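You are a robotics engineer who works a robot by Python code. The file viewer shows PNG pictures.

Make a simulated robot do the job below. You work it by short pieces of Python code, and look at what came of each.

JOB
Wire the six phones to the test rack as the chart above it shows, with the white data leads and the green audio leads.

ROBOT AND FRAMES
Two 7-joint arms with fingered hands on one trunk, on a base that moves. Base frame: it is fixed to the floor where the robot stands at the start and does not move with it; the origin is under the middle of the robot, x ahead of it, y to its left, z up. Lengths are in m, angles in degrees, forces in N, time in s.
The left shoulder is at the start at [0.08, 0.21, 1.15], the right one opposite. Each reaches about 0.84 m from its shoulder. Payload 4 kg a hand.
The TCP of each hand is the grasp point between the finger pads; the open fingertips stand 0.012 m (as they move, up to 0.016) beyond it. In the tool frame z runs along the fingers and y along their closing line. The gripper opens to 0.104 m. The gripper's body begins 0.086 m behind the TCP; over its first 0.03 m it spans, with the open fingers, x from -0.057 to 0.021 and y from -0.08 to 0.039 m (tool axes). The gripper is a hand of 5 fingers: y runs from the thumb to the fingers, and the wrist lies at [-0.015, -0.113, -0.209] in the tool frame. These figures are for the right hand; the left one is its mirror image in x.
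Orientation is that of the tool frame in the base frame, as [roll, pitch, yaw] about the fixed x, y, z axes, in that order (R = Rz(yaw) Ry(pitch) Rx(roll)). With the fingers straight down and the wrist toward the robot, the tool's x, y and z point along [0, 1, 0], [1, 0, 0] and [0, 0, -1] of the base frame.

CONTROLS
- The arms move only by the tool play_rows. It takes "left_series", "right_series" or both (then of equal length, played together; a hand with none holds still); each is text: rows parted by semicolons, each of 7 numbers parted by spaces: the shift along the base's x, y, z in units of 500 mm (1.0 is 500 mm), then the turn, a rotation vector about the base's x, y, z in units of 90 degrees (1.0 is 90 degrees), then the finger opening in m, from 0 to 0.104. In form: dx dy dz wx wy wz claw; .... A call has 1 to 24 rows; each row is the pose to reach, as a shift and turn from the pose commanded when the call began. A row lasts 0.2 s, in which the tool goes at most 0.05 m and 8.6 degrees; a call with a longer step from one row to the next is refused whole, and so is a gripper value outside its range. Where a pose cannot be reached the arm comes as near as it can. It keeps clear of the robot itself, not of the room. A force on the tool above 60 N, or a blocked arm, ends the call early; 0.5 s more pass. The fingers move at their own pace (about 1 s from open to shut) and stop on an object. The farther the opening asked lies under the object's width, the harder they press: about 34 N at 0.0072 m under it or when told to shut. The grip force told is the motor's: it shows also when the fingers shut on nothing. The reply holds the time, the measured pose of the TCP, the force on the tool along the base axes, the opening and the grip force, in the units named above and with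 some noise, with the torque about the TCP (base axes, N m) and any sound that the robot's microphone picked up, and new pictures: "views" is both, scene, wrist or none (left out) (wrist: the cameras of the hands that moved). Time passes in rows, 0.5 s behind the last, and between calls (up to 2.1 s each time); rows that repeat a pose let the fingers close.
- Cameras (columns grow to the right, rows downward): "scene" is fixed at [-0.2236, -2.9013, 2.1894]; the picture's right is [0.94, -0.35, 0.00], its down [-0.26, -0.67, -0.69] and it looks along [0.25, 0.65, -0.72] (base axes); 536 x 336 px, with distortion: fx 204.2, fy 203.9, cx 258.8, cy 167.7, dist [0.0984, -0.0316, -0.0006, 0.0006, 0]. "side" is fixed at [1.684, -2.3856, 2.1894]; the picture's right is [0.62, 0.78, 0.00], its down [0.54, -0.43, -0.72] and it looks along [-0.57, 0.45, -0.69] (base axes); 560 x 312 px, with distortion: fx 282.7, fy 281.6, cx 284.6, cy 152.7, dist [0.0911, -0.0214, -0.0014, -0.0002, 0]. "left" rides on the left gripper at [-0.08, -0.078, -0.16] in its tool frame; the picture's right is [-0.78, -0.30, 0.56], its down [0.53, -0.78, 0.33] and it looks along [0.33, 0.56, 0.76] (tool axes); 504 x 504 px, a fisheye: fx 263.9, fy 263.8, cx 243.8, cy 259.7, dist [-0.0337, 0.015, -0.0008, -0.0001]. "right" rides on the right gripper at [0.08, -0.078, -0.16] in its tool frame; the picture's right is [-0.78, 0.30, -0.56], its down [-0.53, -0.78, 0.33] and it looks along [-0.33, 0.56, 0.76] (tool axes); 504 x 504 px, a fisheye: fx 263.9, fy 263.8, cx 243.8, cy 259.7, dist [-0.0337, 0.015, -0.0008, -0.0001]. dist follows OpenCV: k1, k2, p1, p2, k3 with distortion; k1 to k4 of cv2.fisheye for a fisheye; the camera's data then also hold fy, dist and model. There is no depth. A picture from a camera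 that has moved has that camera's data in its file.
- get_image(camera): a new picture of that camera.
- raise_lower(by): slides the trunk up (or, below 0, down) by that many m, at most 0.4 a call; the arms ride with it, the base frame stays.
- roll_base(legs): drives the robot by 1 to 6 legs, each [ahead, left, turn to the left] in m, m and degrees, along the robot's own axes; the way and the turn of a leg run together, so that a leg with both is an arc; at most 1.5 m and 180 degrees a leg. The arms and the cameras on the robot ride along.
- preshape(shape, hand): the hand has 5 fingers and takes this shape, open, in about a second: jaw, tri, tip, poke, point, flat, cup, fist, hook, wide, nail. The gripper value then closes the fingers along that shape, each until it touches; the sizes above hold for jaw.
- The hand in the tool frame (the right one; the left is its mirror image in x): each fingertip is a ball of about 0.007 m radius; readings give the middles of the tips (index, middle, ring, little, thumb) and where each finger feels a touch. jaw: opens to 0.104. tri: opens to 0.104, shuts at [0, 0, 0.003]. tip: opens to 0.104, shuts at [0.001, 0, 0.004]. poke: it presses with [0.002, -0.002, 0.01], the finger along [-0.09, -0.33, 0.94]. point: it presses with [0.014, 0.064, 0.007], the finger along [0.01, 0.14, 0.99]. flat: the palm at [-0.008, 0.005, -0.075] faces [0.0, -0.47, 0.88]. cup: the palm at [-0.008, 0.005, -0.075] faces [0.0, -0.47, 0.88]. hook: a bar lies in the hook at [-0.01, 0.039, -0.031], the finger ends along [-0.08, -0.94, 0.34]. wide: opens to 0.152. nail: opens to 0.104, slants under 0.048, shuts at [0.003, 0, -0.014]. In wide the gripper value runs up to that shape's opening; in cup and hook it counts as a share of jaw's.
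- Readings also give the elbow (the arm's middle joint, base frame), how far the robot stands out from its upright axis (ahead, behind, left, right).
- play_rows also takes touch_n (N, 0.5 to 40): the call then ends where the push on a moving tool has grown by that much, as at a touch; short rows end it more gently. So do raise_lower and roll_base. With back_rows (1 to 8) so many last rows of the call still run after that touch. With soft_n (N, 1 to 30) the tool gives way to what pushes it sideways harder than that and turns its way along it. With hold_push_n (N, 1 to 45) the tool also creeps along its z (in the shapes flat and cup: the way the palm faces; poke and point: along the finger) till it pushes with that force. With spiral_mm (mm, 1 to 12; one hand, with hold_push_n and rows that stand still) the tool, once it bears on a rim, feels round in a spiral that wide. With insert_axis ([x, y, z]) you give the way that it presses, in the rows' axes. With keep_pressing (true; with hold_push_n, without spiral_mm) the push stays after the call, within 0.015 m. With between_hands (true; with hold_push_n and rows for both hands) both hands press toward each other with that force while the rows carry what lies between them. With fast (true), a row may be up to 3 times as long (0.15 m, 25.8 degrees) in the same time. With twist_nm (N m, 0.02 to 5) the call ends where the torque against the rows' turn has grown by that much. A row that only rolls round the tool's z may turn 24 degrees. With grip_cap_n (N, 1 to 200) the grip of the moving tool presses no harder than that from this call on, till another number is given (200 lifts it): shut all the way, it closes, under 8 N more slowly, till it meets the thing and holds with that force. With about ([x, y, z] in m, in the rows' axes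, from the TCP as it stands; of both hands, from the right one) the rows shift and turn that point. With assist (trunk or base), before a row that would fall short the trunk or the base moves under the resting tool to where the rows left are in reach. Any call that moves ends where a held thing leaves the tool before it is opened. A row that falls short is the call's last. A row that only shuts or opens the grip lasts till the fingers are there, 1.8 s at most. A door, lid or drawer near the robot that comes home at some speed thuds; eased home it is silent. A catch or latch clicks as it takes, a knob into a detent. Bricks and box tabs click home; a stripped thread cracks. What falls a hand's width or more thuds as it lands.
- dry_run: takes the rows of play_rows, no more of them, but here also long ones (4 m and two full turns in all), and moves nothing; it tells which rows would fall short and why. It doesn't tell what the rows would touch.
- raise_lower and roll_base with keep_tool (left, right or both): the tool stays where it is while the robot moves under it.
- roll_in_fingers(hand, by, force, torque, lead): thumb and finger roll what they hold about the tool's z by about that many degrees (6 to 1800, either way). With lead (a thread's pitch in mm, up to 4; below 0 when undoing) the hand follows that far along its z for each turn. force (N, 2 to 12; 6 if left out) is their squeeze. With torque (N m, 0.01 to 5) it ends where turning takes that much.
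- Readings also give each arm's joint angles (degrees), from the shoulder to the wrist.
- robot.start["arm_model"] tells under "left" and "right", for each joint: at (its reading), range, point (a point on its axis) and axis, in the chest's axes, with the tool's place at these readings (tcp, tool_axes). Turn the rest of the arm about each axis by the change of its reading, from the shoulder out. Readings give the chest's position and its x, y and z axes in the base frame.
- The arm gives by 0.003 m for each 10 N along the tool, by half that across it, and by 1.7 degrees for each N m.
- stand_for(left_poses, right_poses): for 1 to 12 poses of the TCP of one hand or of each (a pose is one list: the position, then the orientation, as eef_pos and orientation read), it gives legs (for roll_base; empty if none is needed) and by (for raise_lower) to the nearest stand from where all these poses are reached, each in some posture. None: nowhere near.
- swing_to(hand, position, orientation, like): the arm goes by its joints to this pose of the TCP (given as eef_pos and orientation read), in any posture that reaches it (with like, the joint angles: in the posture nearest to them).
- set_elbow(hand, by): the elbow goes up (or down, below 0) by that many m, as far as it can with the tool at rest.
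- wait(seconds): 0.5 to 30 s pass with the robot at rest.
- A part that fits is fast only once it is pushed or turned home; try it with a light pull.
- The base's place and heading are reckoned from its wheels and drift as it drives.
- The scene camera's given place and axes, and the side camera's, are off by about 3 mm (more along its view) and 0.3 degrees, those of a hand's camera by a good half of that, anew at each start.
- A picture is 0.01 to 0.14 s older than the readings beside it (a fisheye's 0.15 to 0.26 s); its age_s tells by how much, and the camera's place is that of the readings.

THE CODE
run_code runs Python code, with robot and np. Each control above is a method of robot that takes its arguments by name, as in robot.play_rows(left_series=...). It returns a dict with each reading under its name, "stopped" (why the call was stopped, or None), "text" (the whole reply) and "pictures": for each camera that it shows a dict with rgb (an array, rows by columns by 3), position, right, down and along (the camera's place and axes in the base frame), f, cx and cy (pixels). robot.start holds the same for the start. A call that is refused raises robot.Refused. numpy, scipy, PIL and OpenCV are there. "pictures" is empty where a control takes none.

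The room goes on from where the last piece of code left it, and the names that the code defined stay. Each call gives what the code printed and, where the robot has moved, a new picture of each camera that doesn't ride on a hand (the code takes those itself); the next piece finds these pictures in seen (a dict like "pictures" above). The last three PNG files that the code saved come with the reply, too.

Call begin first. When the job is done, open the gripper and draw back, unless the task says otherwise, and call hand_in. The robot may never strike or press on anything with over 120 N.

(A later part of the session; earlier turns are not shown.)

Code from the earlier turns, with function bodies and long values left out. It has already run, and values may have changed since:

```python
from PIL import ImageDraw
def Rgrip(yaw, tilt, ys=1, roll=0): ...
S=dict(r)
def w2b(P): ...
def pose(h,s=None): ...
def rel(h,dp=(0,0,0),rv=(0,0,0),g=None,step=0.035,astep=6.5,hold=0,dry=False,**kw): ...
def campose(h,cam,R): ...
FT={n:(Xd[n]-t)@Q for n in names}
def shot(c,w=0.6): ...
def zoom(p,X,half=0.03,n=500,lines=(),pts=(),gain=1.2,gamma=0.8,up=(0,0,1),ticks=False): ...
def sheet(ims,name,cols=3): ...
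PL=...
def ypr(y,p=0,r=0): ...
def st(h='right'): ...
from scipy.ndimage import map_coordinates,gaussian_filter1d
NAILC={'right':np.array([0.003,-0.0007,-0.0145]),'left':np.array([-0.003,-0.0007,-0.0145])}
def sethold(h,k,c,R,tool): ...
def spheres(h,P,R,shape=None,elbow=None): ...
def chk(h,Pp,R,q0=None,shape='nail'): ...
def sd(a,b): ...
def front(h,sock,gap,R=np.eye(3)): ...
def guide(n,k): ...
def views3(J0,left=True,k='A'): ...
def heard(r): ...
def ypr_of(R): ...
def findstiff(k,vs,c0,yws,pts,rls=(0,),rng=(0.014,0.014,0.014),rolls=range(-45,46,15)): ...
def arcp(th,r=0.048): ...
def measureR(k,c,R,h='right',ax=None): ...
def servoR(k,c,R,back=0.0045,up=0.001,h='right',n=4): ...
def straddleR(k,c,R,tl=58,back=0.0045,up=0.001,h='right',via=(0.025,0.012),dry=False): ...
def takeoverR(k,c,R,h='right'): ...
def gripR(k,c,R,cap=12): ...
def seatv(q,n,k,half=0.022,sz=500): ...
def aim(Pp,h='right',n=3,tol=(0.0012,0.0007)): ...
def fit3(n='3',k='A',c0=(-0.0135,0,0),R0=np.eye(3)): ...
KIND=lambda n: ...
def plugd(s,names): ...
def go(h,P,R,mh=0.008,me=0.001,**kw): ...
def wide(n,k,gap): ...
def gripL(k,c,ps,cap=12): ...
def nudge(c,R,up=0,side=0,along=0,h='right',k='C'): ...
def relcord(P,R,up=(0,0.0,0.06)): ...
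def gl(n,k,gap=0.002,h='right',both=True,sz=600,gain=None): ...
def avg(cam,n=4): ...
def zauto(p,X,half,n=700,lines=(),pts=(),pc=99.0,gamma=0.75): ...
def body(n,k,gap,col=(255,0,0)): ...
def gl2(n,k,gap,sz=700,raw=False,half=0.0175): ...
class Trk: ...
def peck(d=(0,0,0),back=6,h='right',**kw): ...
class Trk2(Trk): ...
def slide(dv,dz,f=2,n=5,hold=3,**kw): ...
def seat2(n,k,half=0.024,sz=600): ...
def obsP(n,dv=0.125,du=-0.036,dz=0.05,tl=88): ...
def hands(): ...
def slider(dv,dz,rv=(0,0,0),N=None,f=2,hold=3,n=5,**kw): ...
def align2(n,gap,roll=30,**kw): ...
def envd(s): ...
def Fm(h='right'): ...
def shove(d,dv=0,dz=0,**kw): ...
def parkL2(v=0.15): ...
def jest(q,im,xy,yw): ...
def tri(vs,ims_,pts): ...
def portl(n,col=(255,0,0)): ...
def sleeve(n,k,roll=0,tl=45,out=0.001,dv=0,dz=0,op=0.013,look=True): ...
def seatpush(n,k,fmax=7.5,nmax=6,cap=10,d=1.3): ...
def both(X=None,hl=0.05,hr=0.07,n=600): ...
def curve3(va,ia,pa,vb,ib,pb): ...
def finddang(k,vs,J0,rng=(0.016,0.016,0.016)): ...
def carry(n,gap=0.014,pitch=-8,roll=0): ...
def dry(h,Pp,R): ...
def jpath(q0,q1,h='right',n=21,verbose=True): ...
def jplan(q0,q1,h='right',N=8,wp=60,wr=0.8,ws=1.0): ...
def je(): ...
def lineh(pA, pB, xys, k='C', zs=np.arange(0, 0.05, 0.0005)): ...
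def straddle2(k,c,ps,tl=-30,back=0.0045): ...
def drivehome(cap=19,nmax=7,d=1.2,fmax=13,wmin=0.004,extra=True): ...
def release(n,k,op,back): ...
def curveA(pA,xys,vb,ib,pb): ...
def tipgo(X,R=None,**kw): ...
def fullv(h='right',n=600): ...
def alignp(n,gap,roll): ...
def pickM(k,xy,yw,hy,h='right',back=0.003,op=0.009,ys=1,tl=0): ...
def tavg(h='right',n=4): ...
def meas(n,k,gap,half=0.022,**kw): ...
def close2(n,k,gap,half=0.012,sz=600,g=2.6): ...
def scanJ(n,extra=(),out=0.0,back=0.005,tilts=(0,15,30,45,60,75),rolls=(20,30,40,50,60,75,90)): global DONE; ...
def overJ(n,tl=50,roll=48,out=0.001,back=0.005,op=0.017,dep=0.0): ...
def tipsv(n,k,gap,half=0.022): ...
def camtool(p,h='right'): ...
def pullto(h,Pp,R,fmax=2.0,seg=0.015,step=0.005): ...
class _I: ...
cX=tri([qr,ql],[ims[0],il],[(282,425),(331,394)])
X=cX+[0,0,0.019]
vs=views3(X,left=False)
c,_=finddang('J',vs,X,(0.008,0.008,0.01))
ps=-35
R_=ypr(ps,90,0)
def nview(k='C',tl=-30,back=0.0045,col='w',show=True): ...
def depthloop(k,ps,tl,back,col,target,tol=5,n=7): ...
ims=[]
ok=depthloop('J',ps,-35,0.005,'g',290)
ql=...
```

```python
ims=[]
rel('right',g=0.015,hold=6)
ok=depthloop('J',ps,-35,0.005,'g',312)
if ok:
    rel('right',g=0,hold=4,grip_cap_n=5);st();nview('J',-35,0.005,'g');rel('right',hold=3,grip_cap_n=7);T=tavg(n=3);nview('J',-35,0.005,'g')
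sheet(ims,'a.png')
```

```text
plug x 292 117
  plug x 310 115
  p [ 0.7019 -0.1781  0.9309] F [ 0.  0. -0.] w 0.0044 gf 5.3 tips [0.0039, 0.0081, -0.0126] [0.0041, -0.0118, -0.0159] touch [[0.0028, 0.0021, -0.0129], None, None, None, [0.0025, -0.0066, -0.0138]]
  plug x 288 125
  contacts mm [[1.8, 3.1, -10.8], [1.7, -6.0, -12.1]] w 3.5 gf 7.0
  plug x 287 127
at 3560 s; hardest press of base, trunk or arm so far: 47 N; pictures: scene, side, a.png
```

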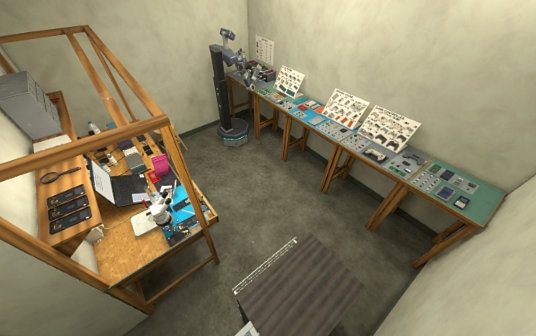

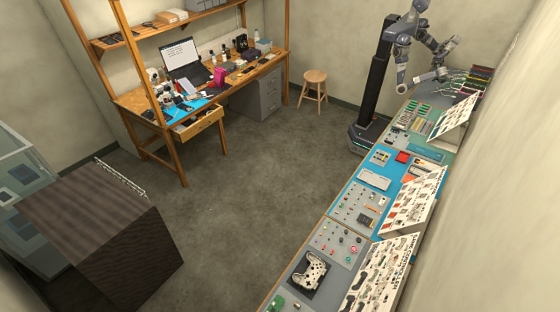

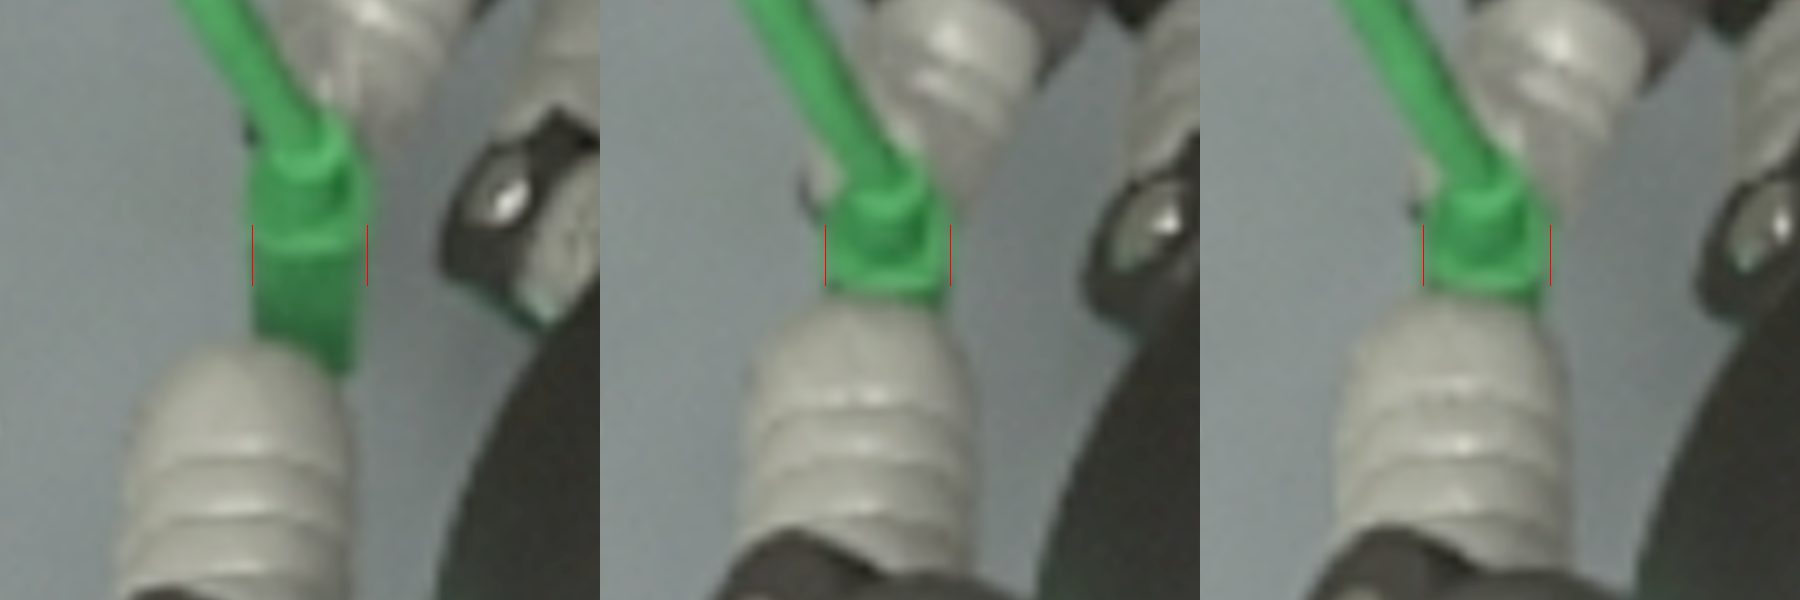

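```python
ims=[]
P,Rt=pose('right');Q=Rt@Rgrip(0,-35,1).T;Rj=Q@ypr(0,90,0);sethold('right','J',P+Rt@[0.003,-0.0016,-0.0145]+Rj[:,0]*0.005,Rj,(P,Rt))
rel('left',g=0.05,hold=3);st()
P,R=pose('left');go('left',P+[-0.005,0.015,0.04],R,step=0.015);st();fullv('left',600)
go('left',np.array([0.80,-0.03,1.10]),Rgrip(-20,55,-1),g=0.022);print(S['left_joint angles'],w2b(S['left_elbow']));nview('J',-35,0.005,'g');st()
for gap in (0.10,0.02,0.0,-0.0137):
    P,Rt=front('right','whiteJ',gap,ypr(0,0,52));print(gap,ypr_of(Rt@Rgrip(0,0,1).T));chk('right',P+Rt@NAILC['right'],Rt,np.array([-4,15,-15,88,87,-34,-109.]))
sheet(ims,'a.png')
```

```text
p [ 0.7019 -0.1781  0.9308] F [-0.1  0.   0.3] w 0.0035 gf 7.2 tips [0.0039, 0.0081, -0.0126] [0.003, -0.0103, -0.0148] touch [[0.002, 0.0034, -0.0118], None, None, None, [0.0019, -0.0059, -0.0128]]
  p [ 0.7018 -0.1779  0.9309] F [ 1.  -0.5 -0.1] w 0.0035 gf 7.1 tips [0.0039, 0.0081, -0.0126] [0.003, -0.0103, -0.0148] touch [[0.0016, 0.0028, -0.0114], None, None, None, [0.0021, -0.0063, -0.0122]]
  elbow -> [0.6  0.17 1.02]
  elbow -> [0.59 0.14 0.99]
goto err [ 0.0016 -0.0006  0.0042]
[49.0, 42.8, -29.4, 114.0, 84.9, -95.8, -93.9] [0.5394 0.1625 0.9755]
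  plug x 287 127
  p [ 0.7017 -0.1782  0.9311] F [-0.3 -0.1  0.2] w 0.0031 gf 7.3 tips [0.0039, 0.0081, -0.0126] [0.003, -0.0103, -0.0148] touch [[0.0017, 0.0033, -0.0104], None, None, None, [0.0018, -0.0059, -0.0128]]
0.1 [-48.4 -30.3  65.9]
right e 0.0 m 43.1 [  11.  -11.  -15.  104.  100.  -47. -128.] elb [ 0.33 -0.39  0.92] {}
0.02 [-48.4 -30.3  65.9]
right e 0.0 m 46.5 [  -0.    5.   -5.   90.  101.  -44. -126.] elb [ 0.41 -0.4   0.91] {'rack': 0.039, 'plugs': 0.019}
0.0 [-48.4 -30.3  65.9]
right e 0.0 m 46.3 [  -3.    8.   -2.   86.  101.  -44. -126.] elb [ 0.43 -0.4   0.91] {'rack': 0.019, 'table': 0.04, 'bits': 0.038, 'plugs': 0.005}
-0.0137 [-48.4 -30.3  65.9]
right e 0.0 m 46.1 [  -5.   11.    0.   83.  101.  -45. -126.] elb [ 0.44 -0.4   0.91] {'rack': 0.005, 'table': 0.038, 'bits': 0.038, 'plugs': 0.004}
at 3571 s; hardest press of base, trunk or arm so far: 47 N; pictures: scene, side, a.png
```

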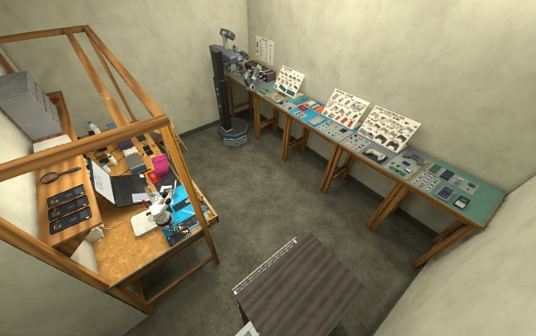

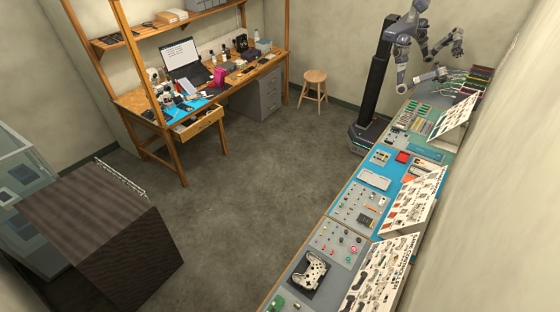

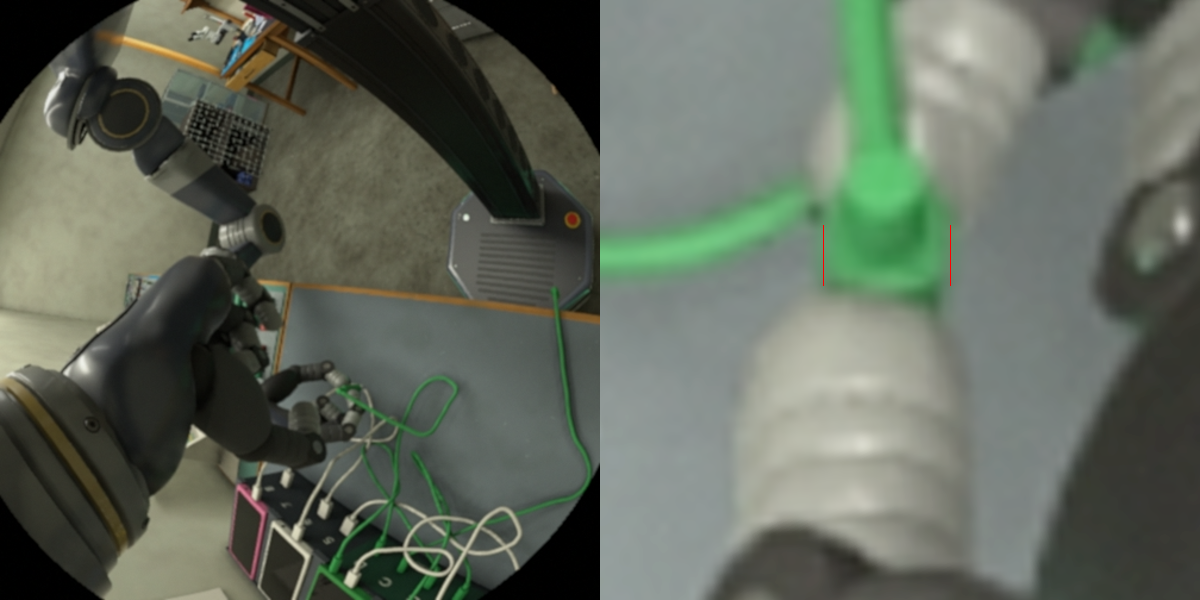

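```python
ims=[]
n='whiteJ'
P,R=pose('right');go('right',P+[0.01,0,0.04],R,step=0.015);st()
P,Rt=front('right',n,0.09,ypr(0,50,0));go('right',P+[0,0,0.03],Rt,step=0.015,astep=6);st();je()
P,Rt=front('right',n,0.045,ypr(0,5,22));go('right',P+[0,0,0.012],Rt,step=0.012,astep=6);st();je()
P,Rt=front('right',n,0.018,ypr(0,0,48));go('right',P,Rt,step=0.01,astep=5,hold=1);st();je()
obsP(n,dv=0.135,du=-0.040,dz=0.055);print(hands(),S['left_joint angles'],w2b(S['left_elbow']))
gl2(n,'J',0.018,half=0.032,sz=700);sheet(ims,'a.png',2)
```

```text
p [ 0.7106 -0.1791  0.9728] F [ 1.  -0.9  0.4] w 0.0031 gf 7.2 tips [0.0039, 0.0081, -0.0126] [0.003, -0.0103, -0.0148] touch [[0.0019, 0.0028, -0.011], None, None, None, [0.0019, -0.0066, -0.0118]]
  p [ 0.7951 -0.2108  0.9807] F [ 0.8 -0.4 -0.2] w 0.0031 gf 6.8 tips [0.0039, 0.0081, -0.0126] [0.003, -0.0103, -0.0148] touch [[0.0017, 0.0028, -0.0111], None, None, None, [0.0016, -0.0053, -0.0118]]
  q [ 18.  51. -45.  92.  66. -95. -42.] elb [ 0.612 -0.493  1.008] w 0.0031 6.8
  p [ 0.8458 -0.2098  0.9682] F [-0.   0.2  0.8] w 0.0031 gf 6.5 tips [0.0039, 0.0081, -0.0126] [0.003, -0.0103, -0.0148] touch [[0.0016, 0.0026, -0.0106], None, None, None, [0.0013, -0.0064, -0.0115]]
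  q [ 35.  13. -49. 109.  51. -52. -84.] elb [ 0.44  -0.442  0.911] w 0.0031 6.5
  clear right {'plugs': 0.017}
  p [ 0.8725 -0.209   0.958 ] F [-0.4 -0.4 -0.4] w 0.003 gf 7.0 tips [0.0039, 0.0081, -0.0126] [0.003, -0.0103, -0.0148] touch [[0.0015, 0.0029, -0.01], None, None, None, [0.0026, -0.0067, -0.0121]]
  q [  36.    7.  -44.   92.  100.  -41. -124.] elb [ 0.415 -0.427  0.907] w 0.003 7.0
0.077 [16.6, 40.9, -34.2, 81.9, 75.5, -39.0, -133.9] [0.5911 0.0767 0.9713]
  reg True True
  p [ 0.8713 -0.2087  0.9604] F [-0.4 -0.2 -0.1] w 0.003 gf 6.8 tips [0.0039, 0.0081, -0.0126] [0.003, -0.0103, -0.0148] touch [[0.0023, 0.003, -0.0113], None, None, None, [0.0025, -0.0058, -0.0112]]
at 3584 s; hardest press of base, trunk or arm so far: 47 N; pictures: scene, side, a.png
```

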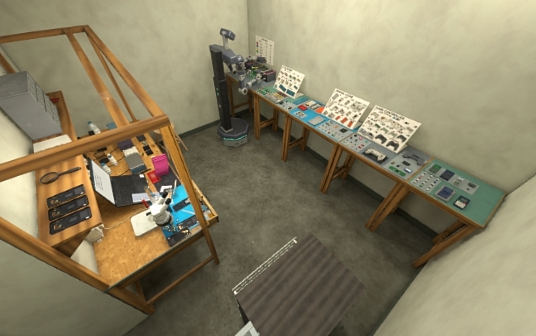

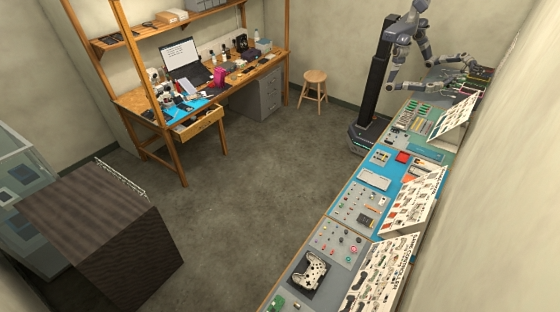

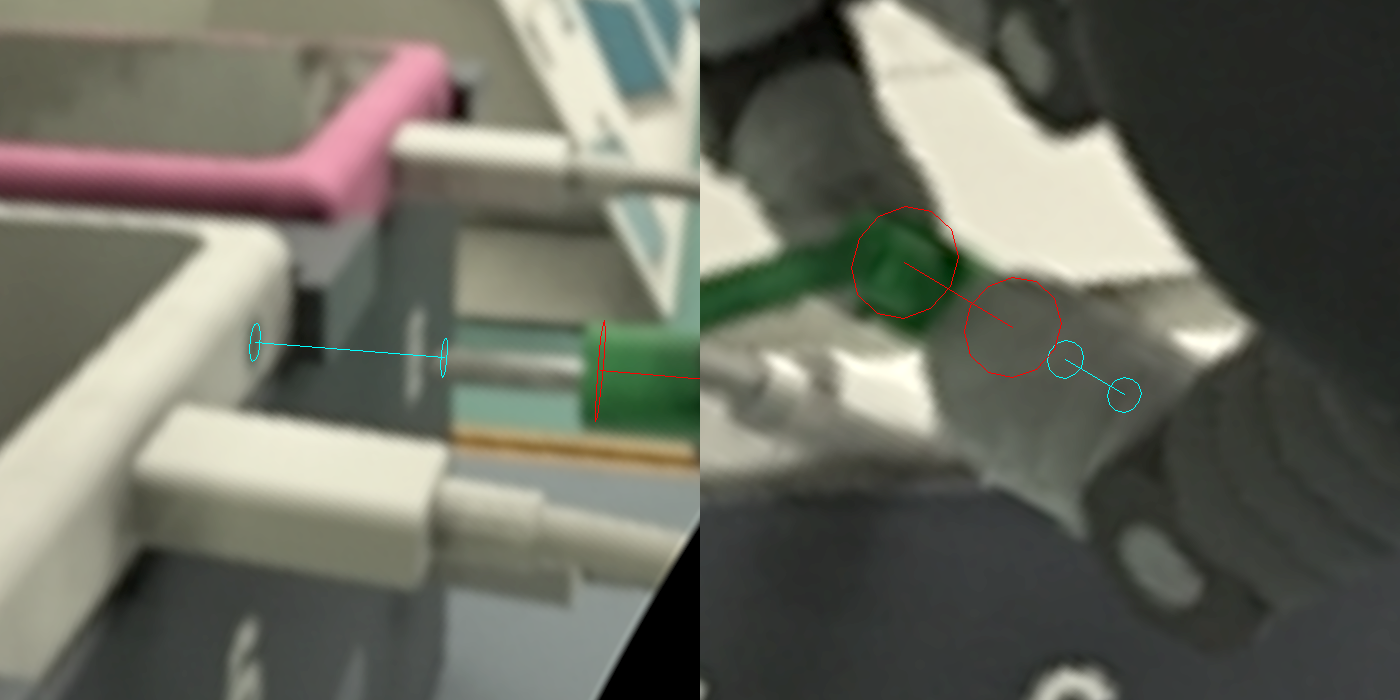

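```python
ims=[]
rel('right',[0.0095,0,0.0005],step=0.003,hold=2);st()
q1=avg('left',3);pr=avg('right',3)
Pl1,Rl1=pose('left')
R2=Rgrip(-15,52,-1);cam2=FT[n]+[-0.035,0.07,0.125];P2=campose('left',cam2,R2);s,q=chk('left',P2+R2@NAILC['left'],R2,np.array(S['left_joint angles'],float));print(sd(s,spheres('right',*pose('right'),elbow=w2b(S['right_elbow']))))
go('left',Pl1+[-0.01,0,0.04],Rl1);go('left',P2,R2,hold=1);q2=avg('left',3);print(q1['ok'],q2['ok'],pr['ok'],hands())
L=guide(n,'J')+body(n,'J',0.007)
for x in (q1,q2,pr): ims.append(zauto(x,FT[n]+[-0.014,0,0],0.024,600,lines=L))
sheet(ims,'a.png',3)
```

```text
p [ 0.8806 -0.2077  0.9596] F [-0.8  0.2 -0.3] w 0.003 gf 7.1 tips [0.0039, 0.0081, -0.0126] [0.003, -0.0103, -0.0148] touch [[0.0015, 0.0032, -0.0119], None, None, None, [0.0017, -0.0059, -0.012]]
left e 0.0 m 57.0 [  5.  65. -41.  59.  66. -57. -93.] elb [0.68 0.05 1.07] {'wall': 0.034}
0.07273536974528441
True True True 0.074
at 3590 s; hardest press of base, trunk or arm so far: 47 N; pictures: scene, side, a.png
```

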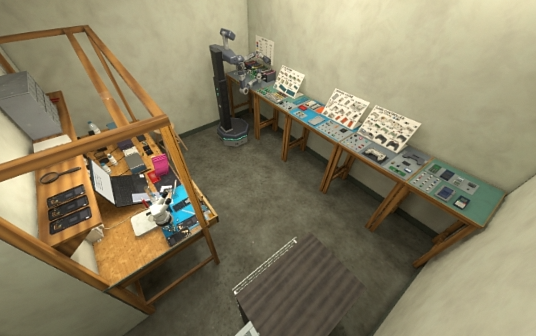

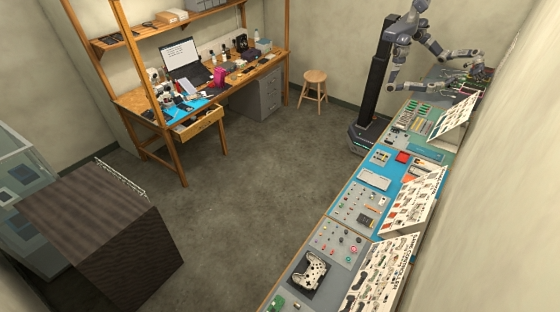

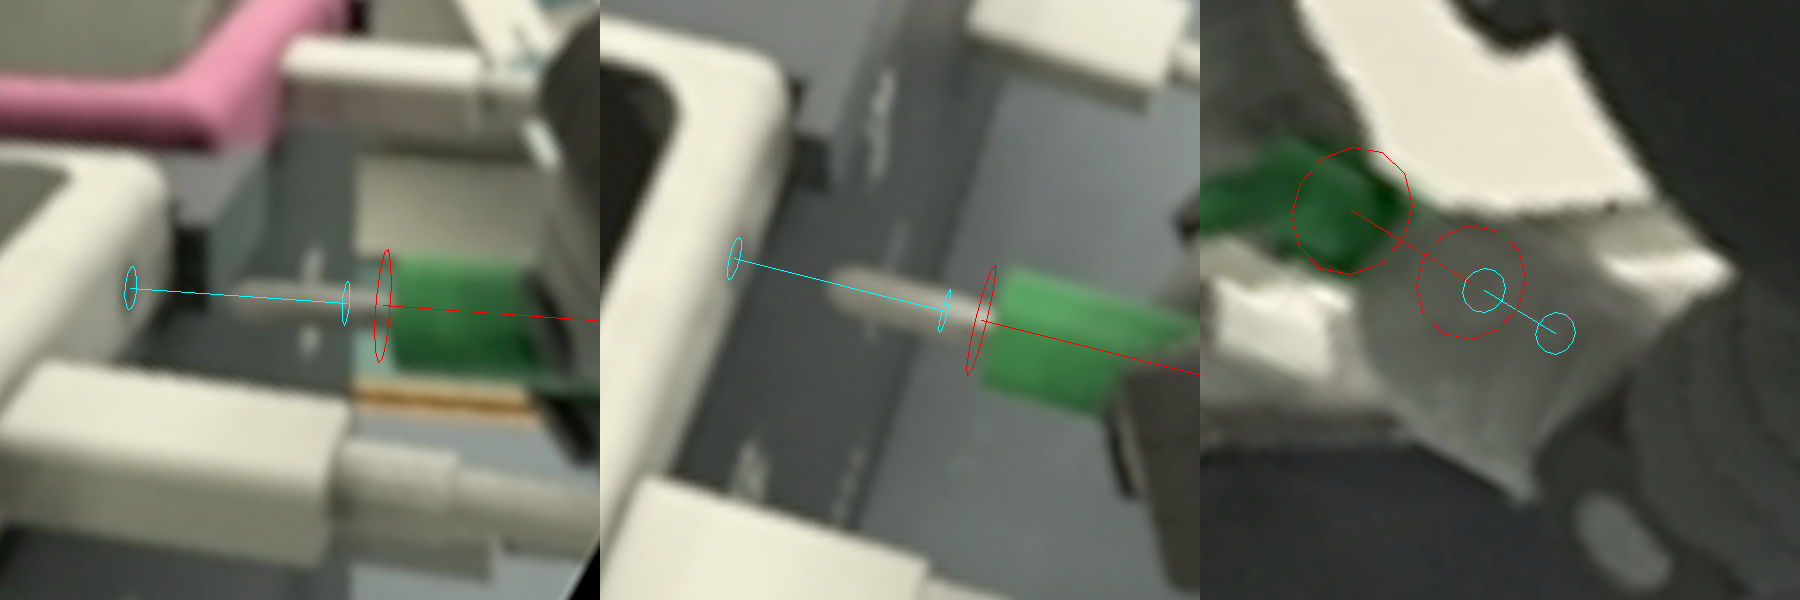

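```python
ims=[]
go('left',Pl1+[-0.01,0,0.04],Rl1);go('left',Pl1,Rl1,hold=1)
rel('right',[0.0062,0,0.0002],step=0.0015,hold=2)
def close3(n,k,gap,half=0.013):
    q=avg('left',4);p=avg('right',3);gl.q,gl.p=q,p;L=guide(n,k)+body(n,k,gap)
    X=FT[n]+[-0.009,0,0];Y=FT[n]+[-0.028-gap,0,0]
    ims.append(zauto(q,X,half,600,lines=L,pc=95));ims.append(zauto(q,X,half,600,pc=95));ims.append(zauto(p,Y,half*1.2,600,lines=L,pc=80));print('  reg',q['ok'],p['ok']);st();sheet(ims,'a.png',3)
close3(n,'J',0.002)
```

```text
reg True True
  p [ 0.8874 -0.2083  0.9601] F [-0.2 -0.2  0.2] w 0.003 gf 6.9 tips [0.0039, 0.0081, -0.0126] [0.003, -0.0103, -0.0148] touch [[0.0019, 0.0029, -0.0112], None, None, None, [0.0021, -0.0061, -0.0115]]
at 3595 s; hardest press of base, trunk or arm so far: 47 N; pictures: scene, side, a.png
```

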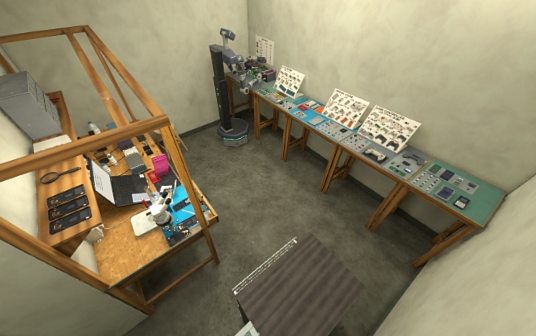

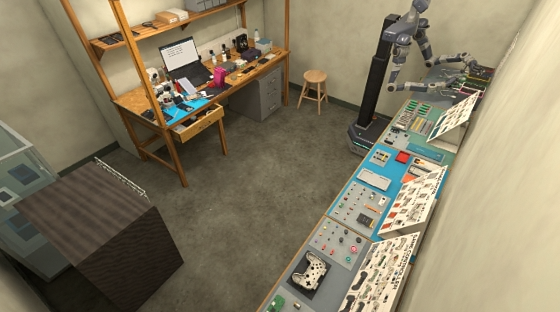

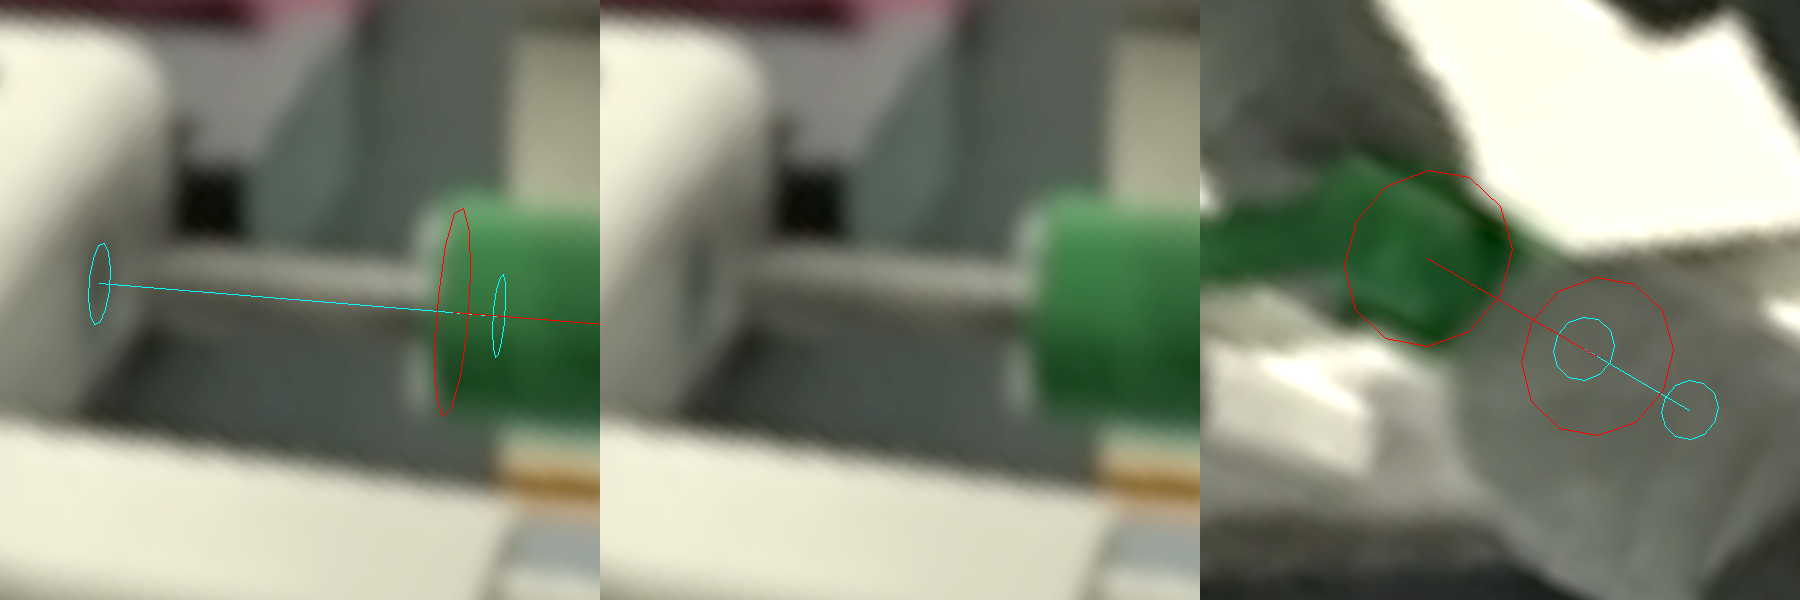

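```python
ims=[]
P0=pose('right')[0]
for i,d in enumerate((1.5,1.5,1.5)):
    r=shove(d,0,-0.15);print(((pose('right')[0]-P0)*1e3).round(1))
    if Fm()[0]<-1.6: break
close3(n,'J',-0.003)
```

```text
shove 1.5 F [-0.1  0.2 -0.2] w 0.003 gf 6.9  [[0.0021, 0.0034, -0.0115], [0.0014, -0.0055, -0.012]]
[ 1.5 -0.6  1.8]
  shove 1.5 F [ 0.1  0.1 -0.1] w 0.003 gf 6.3  [[0.0021, 0.0032, -0.0125], [0.0022, -0.0059, -0.0123]]
[3.7 0.4 2. ]
  shove 1.5 F [-0.3  0.   0. ] w 0.003 gf 6.9  [[0.0025, 0.0028, -0.0104], [0.0013, -0.0056, -0.0112]]
[ 4.1  0.  -0.8]
  reg True True
  p [ 0.8915 -0.2083  0.9593] F [-0.6  0.5 -0.2] w 0.003 gf 6.9 tips [0.0039, 0.0081, -0.0126] [0.003, -0.0103, -0.0148] touch [[0.002, 0.0033, -0.011], None, None, None, [0.0013, -0.0063, -0.0126]]
at 3600 s; hardest press of base, trunk or arm so far: 47 N; pictures: scene, side, a.png
```

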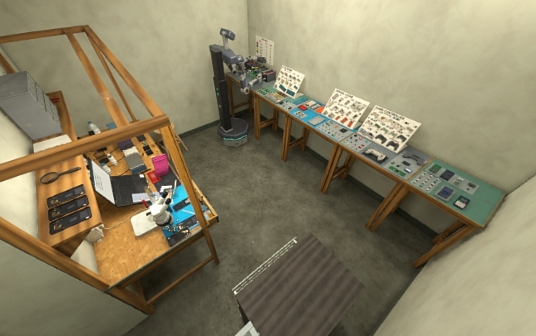

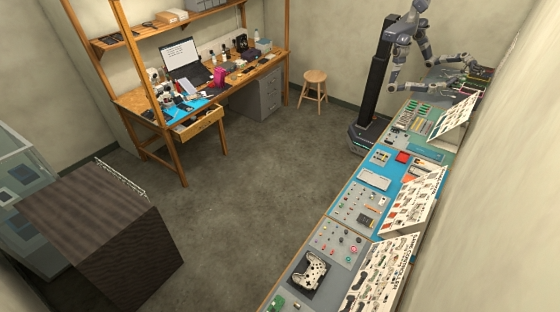

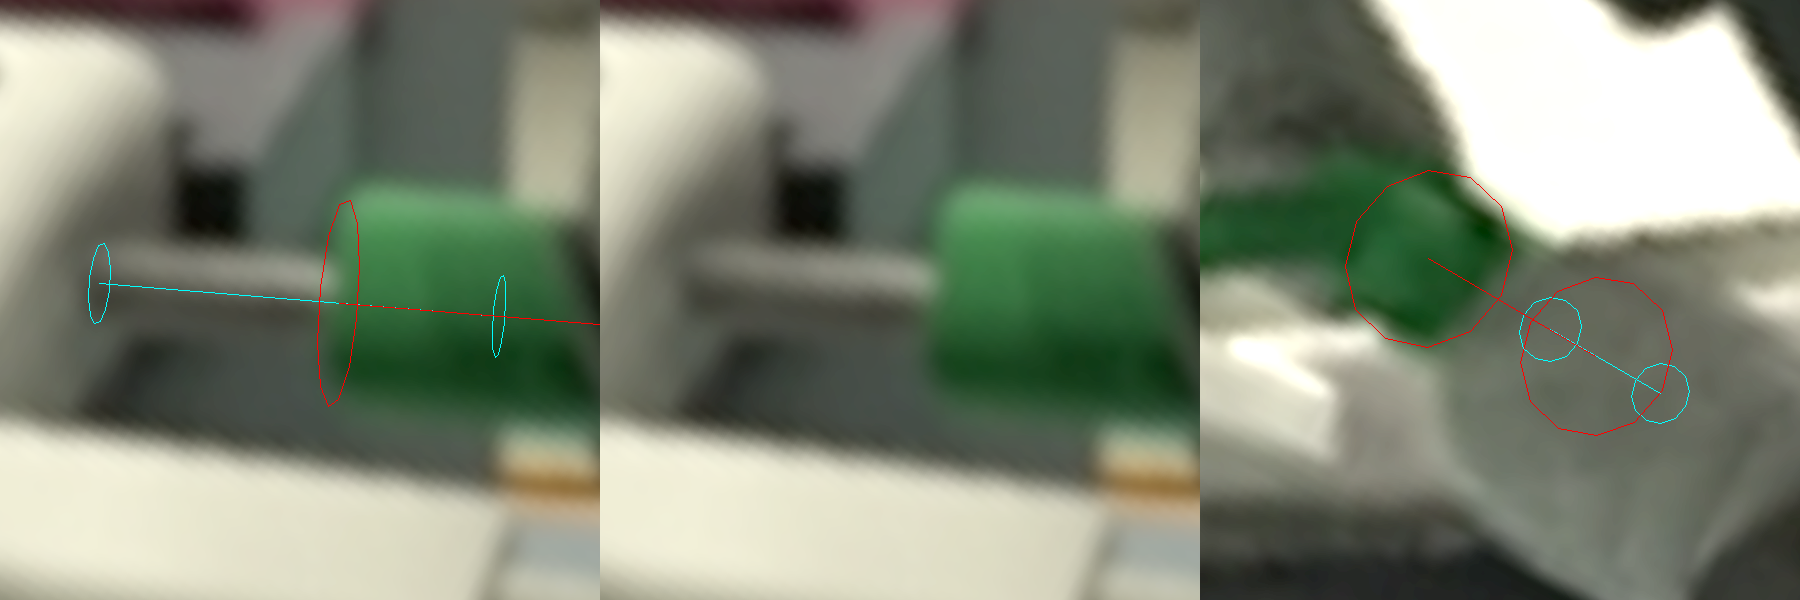

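```python
ims=[]
P0=pose('right')[0]
def feed(ds,fmax,cap=None):
    for d in ds:
        F=Fm();kw={} if cap is None else dict(grip_cap_n=cap)
        r=shove(d,float(np.clip(F[1]*0.25,-0.5,0.5)) if abs(F[1])>0.9 else 0,float(np.clip(F[2]*0.25,-0.5,0.5)) if abs(F[2])>0.9 else 0,**kw)
        if Fm()[0]<-fmax or np.abs(Fm()[1:]).max()>2.2 or S['right_grip_width']<0.0012 or r['stopped'] or heard(r): break
    return r
feed([1.5]*6,4.8,cap=8);print(((pose('right')[0]-P0)*1e3).round(1))
gl2(n,'J',-0.0107,half=0.022,sz=600);sheet(ims,'a.png',2)
```

```text
shove 1.5 F [-1.1  0.2 -0.4] w 0.0028 gf 7.8  [[0.0025, 0.003, -0.0109], [0.001, -0.0062, -0.0106]]
  shove 1.5 F [-2.5  0.5 -0.3] w 0.0029 gf 7.8  [[0.0023, 0.0035, -0.0114], [0.0015, -0.0062, -0.0108]]
  shove 1.5 F [-3.1  0.1 -0. ] w 0.004 gf 8.1  [[0.0032, 0.0036, -0.0125], [0.0028, -0.0063, -0.0125]]
  shove 1.5 F [-2.3  0.3 -0.3] w 0.0041 gf 7.7  [[0.0038, 0.0022, -0.0122], [0.0028, -0.0057, -0.0127]]
  shove 1.5 F [-2.8  0.5  0.4] w 0.0042 gf 7.9  [[0.0005, 0.0034, -0.0112], [0.0018, -0.0062, -0.013]]
  shove 1.5 F [-4.4  0.8 -0.1] w 0.0042 gf 8.4  [[0.0022, 0.0028, -0.0112], [0.0014, -0.0057, -0.0122]]
[ 6.8 -0.2  1.5]
  reg True True
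  p [ 0.8983 -0.2085  0.9608] F [-3.9  1.  -0.2] w 0.0042 gf 8.6 tips [0.0041, 0.0078, -0.0129] [0.0031, -0.0118, -0.0157] touch [[0.0015, 0.0027, -0.0116], None, None, None, [0.0016, -0.0066, -0.0132]]
at 3609 s; hardest press of base, trunk or arm so far: 47 N; pictures: scene, side, a.png
```

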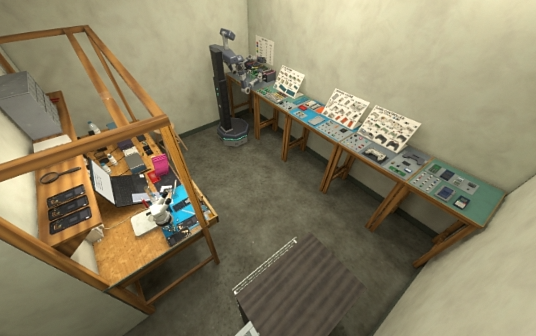

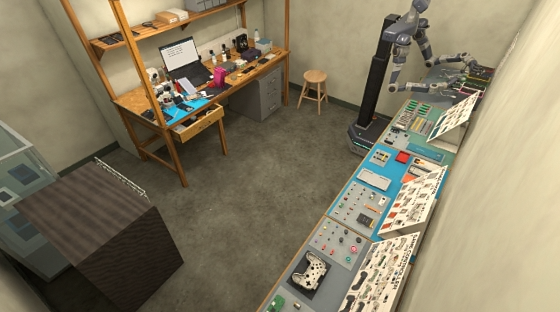

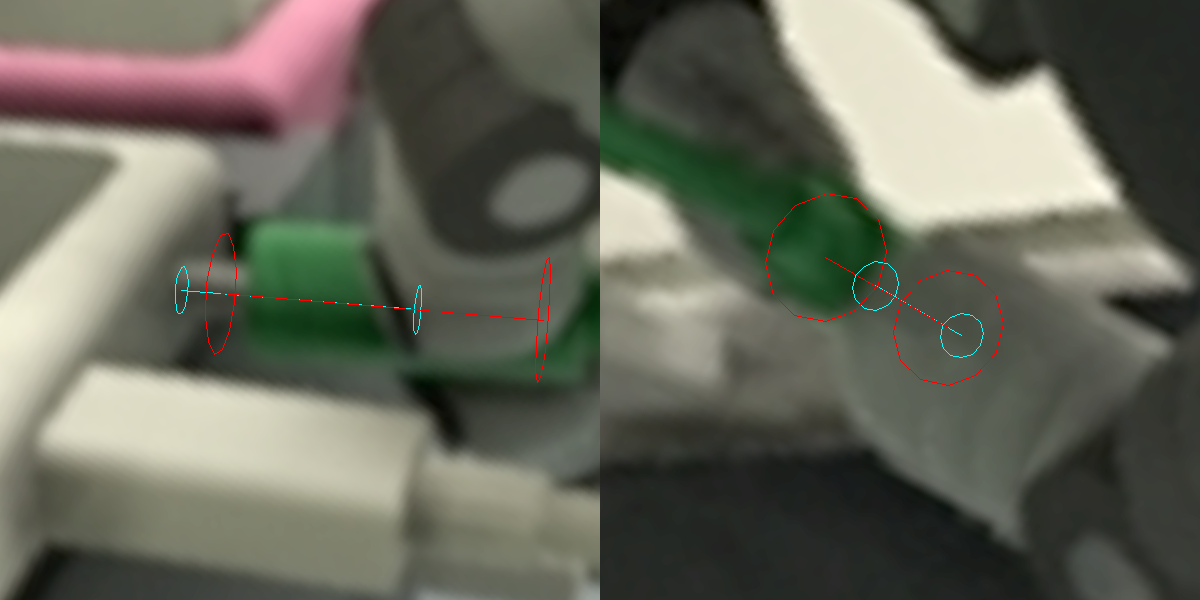

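```python
ims=[]
P0=pose('right')[0]
r=feed([1.4]*4,8.5,cap=13);print(((pose('right')[0]-P0)*1e3).round(1),heard(r))
gl2(n,'J',-PL['J']['l'],half=0.024,sz=600);ims.append(zauto(gl.q,FT[n]+[-0.03,-0.03,0],0.06,600,lines=body('pinkC','C',-PL['C']['l'],(0,255,255))+body('whiteC','C',-PL['C']['l'],(0,255,255))));sheet(ims,'a.png',3)
```

```text
shove 1.4 F [-4.1 -1.6 -1.4] w 0.0031 gf 13.1  [[0.0062, 0.0031, -0.0115], [0.001, -0.0046, -0.012]]
  shove 1.4 F [-5.6  1.   0.9] w 0.0039 gf 12.9  [[0.001, 0.0032, -0.0095], [0.0022, -0.0053, -0.0119]]
  shove 1.4 F [-6.7  0.7  0.7] w 0.004 gf 12.5  [[0.002, 0.0032, -0.0087], [0.0025, -0.0058, -0.0126]]
  shove 1.4 F [-8.2  0.7  0.1] w 0.0041 gf 13.3  [[0.0007, 0.0026, -0.0088], [0.0033, -0.0069, -0.0105]]
[3.2 0.2 1. ] False
  reg True True
  p [ 0.9025 -0.2088  0.9606] F [-7.1  0.5 -0.5] w 0.0037 gf 13.3 tips [0.0051, 0.0076, -0.0119] [0.0044, -0.0111, -0.0149] touch [[0.0013, 0.0026, -0.0105], None, None, None, [0.0019, -0.0059, -0.0105]]
at 3615 s; hardest press of base, trunk or arm so far: 47 N; pictures: scene, side, a.png
```

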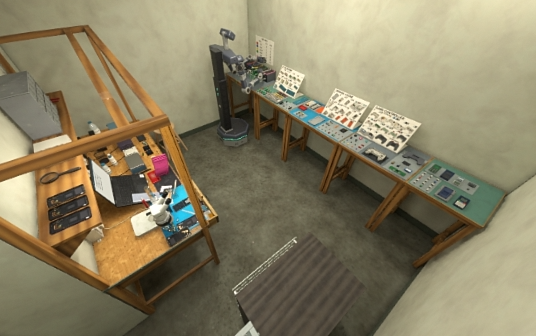

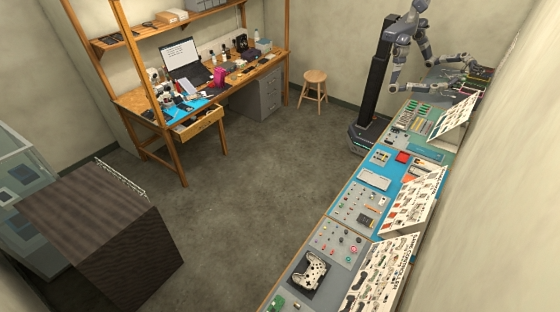

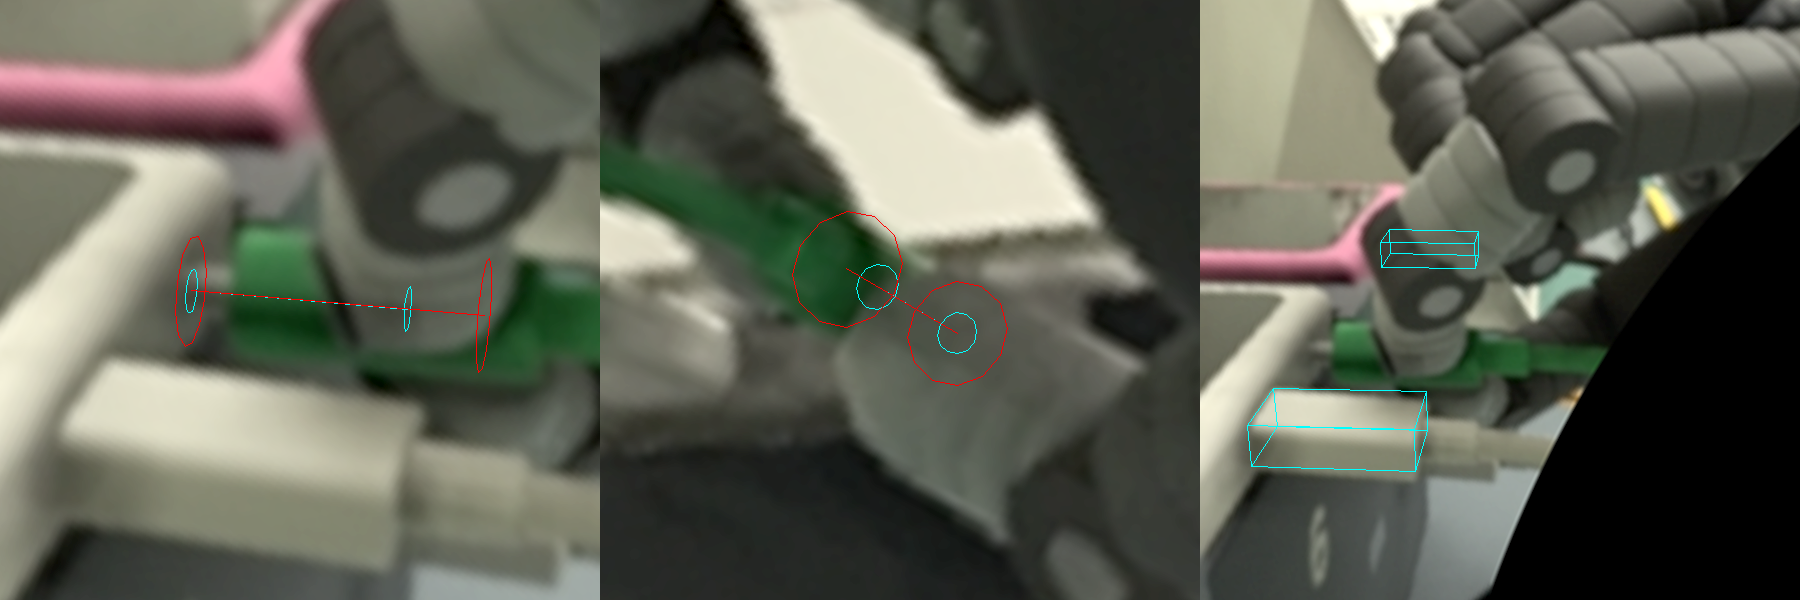

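```python
ims=[]
P0=pose('right')[0]
ok=drivehome(cap=17,nmax=5,d=1.3,fmax=14,wmin=0.0012,extra=False);print(((pose('right')[0]-P0)*1e3).round(1),ok)
gl2(n,'J',-PL['J']['l'],half=0.024,sz=600);ims.append(zauto(gl.q,FT[n]+[-0.03,-0.03,0],0.06,600,lines=body('pinkC','C',-PL['C']['l'],(0,255,255))+body('whiteC','C',-PL['C']['l'],(0,255,255))));sheet(ims,'a.png',3)
```

```text
> heard: snap
  shove 1.3 F [-6.7  0.2 -0.8] w 0.004 gf 17.2 snap [[0.0013, 0.0035, -0.0091], [0.0007, -0.0059, -0.0103]]
[ 1.8  0.5 -0.4] True
  reg True True
  p [ 0.9042 -0.2082  0.9602] F [-6.3  0.4 -1.1] w 0.004 gf 17.2 tips [0.0047, 0.008, -0.0124] [0.0025, -0.0116, -0.015] touch [[0.0005, 0.0031, -0.0092], None, None, None, [0.0009, -0.0067, -0.0099]]
at 3617 s; hardest press of base, trunk or arm so far: 47 N; pictures: scene, side, a.png
```

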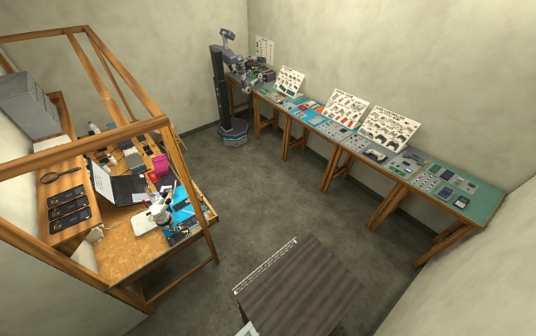

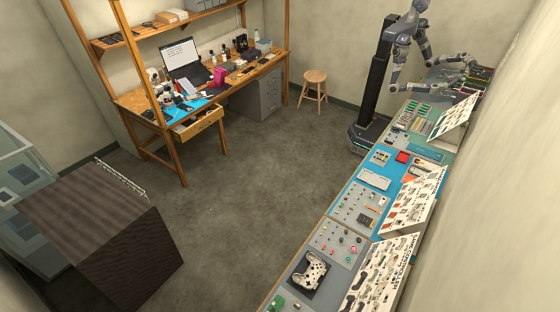

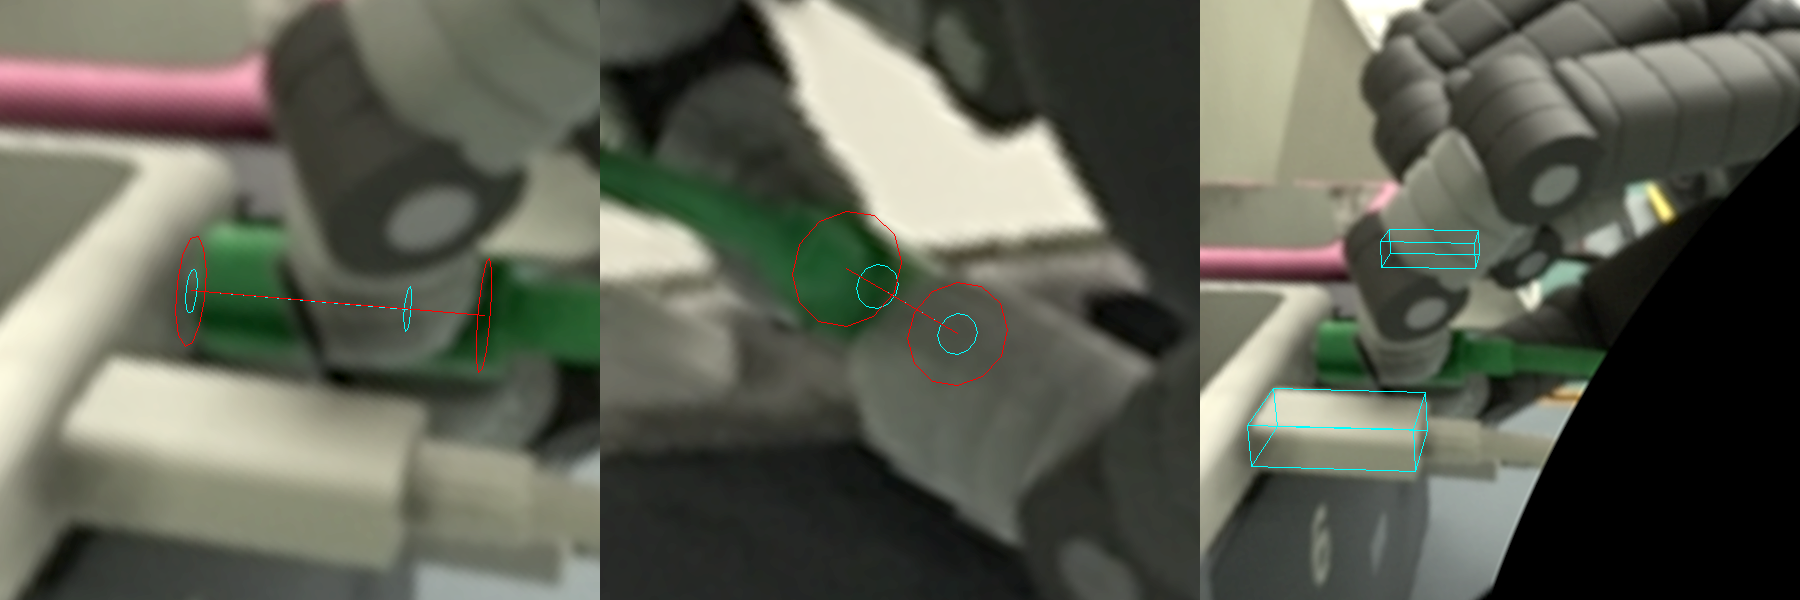

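```python
ims=[]
P0=pose('right')[0]
for i in range(3):
    r=shove(1.1,0,-0.2 if i==0 else 0)
    if Fm()[0]<-9 or np.abs(Fm()[1:]).max()>2.5: break
print(((pose('right')[0]-P0)*1e3).round(1))
gl2(n,'J',-PL['J']['l'],half=0.024,sz=600);sheet(ims,'a.png',3)
```

```text
shove 1.1 F [-6.8  0.9 -1.1] w 0.004 gf 17.1  [[0.0007, 0.0032, -0.0088], [0.001, -0.0062, -0.0098]]
  shove 1.1 F [-7.3  0.6 -0.6] w 0.004 gf 17.1  [[0.0018, 0.0029, -0.0092], [0.0009, -0.0062, -0.0106]]
  shove 1.1 F [-9.1  0.1 -1.6] w 0.0041 gf 17.4  [[0.001, 0.0033, -0.0088], [0.0012, -0.0059, -0.0096]]
[ 1.7  0.8 -1.1]
  reg True True
  p [ 0.9059 -0.2074  0.9591] F [-8.8 -0.  -1. ] w 0.0041 gf 17.4 tips [0.0047, 0.008, -0.0124] [0.0025, -0.0116, -0.015] touch [[0.0017, 0.003, -0.0087], None, None, None, [0.0006, -0.0062, -0.0097]]
at 3622 s; hardest press of base, trunk or arm so far: 47 N; pictures: scene, side, a.png
```

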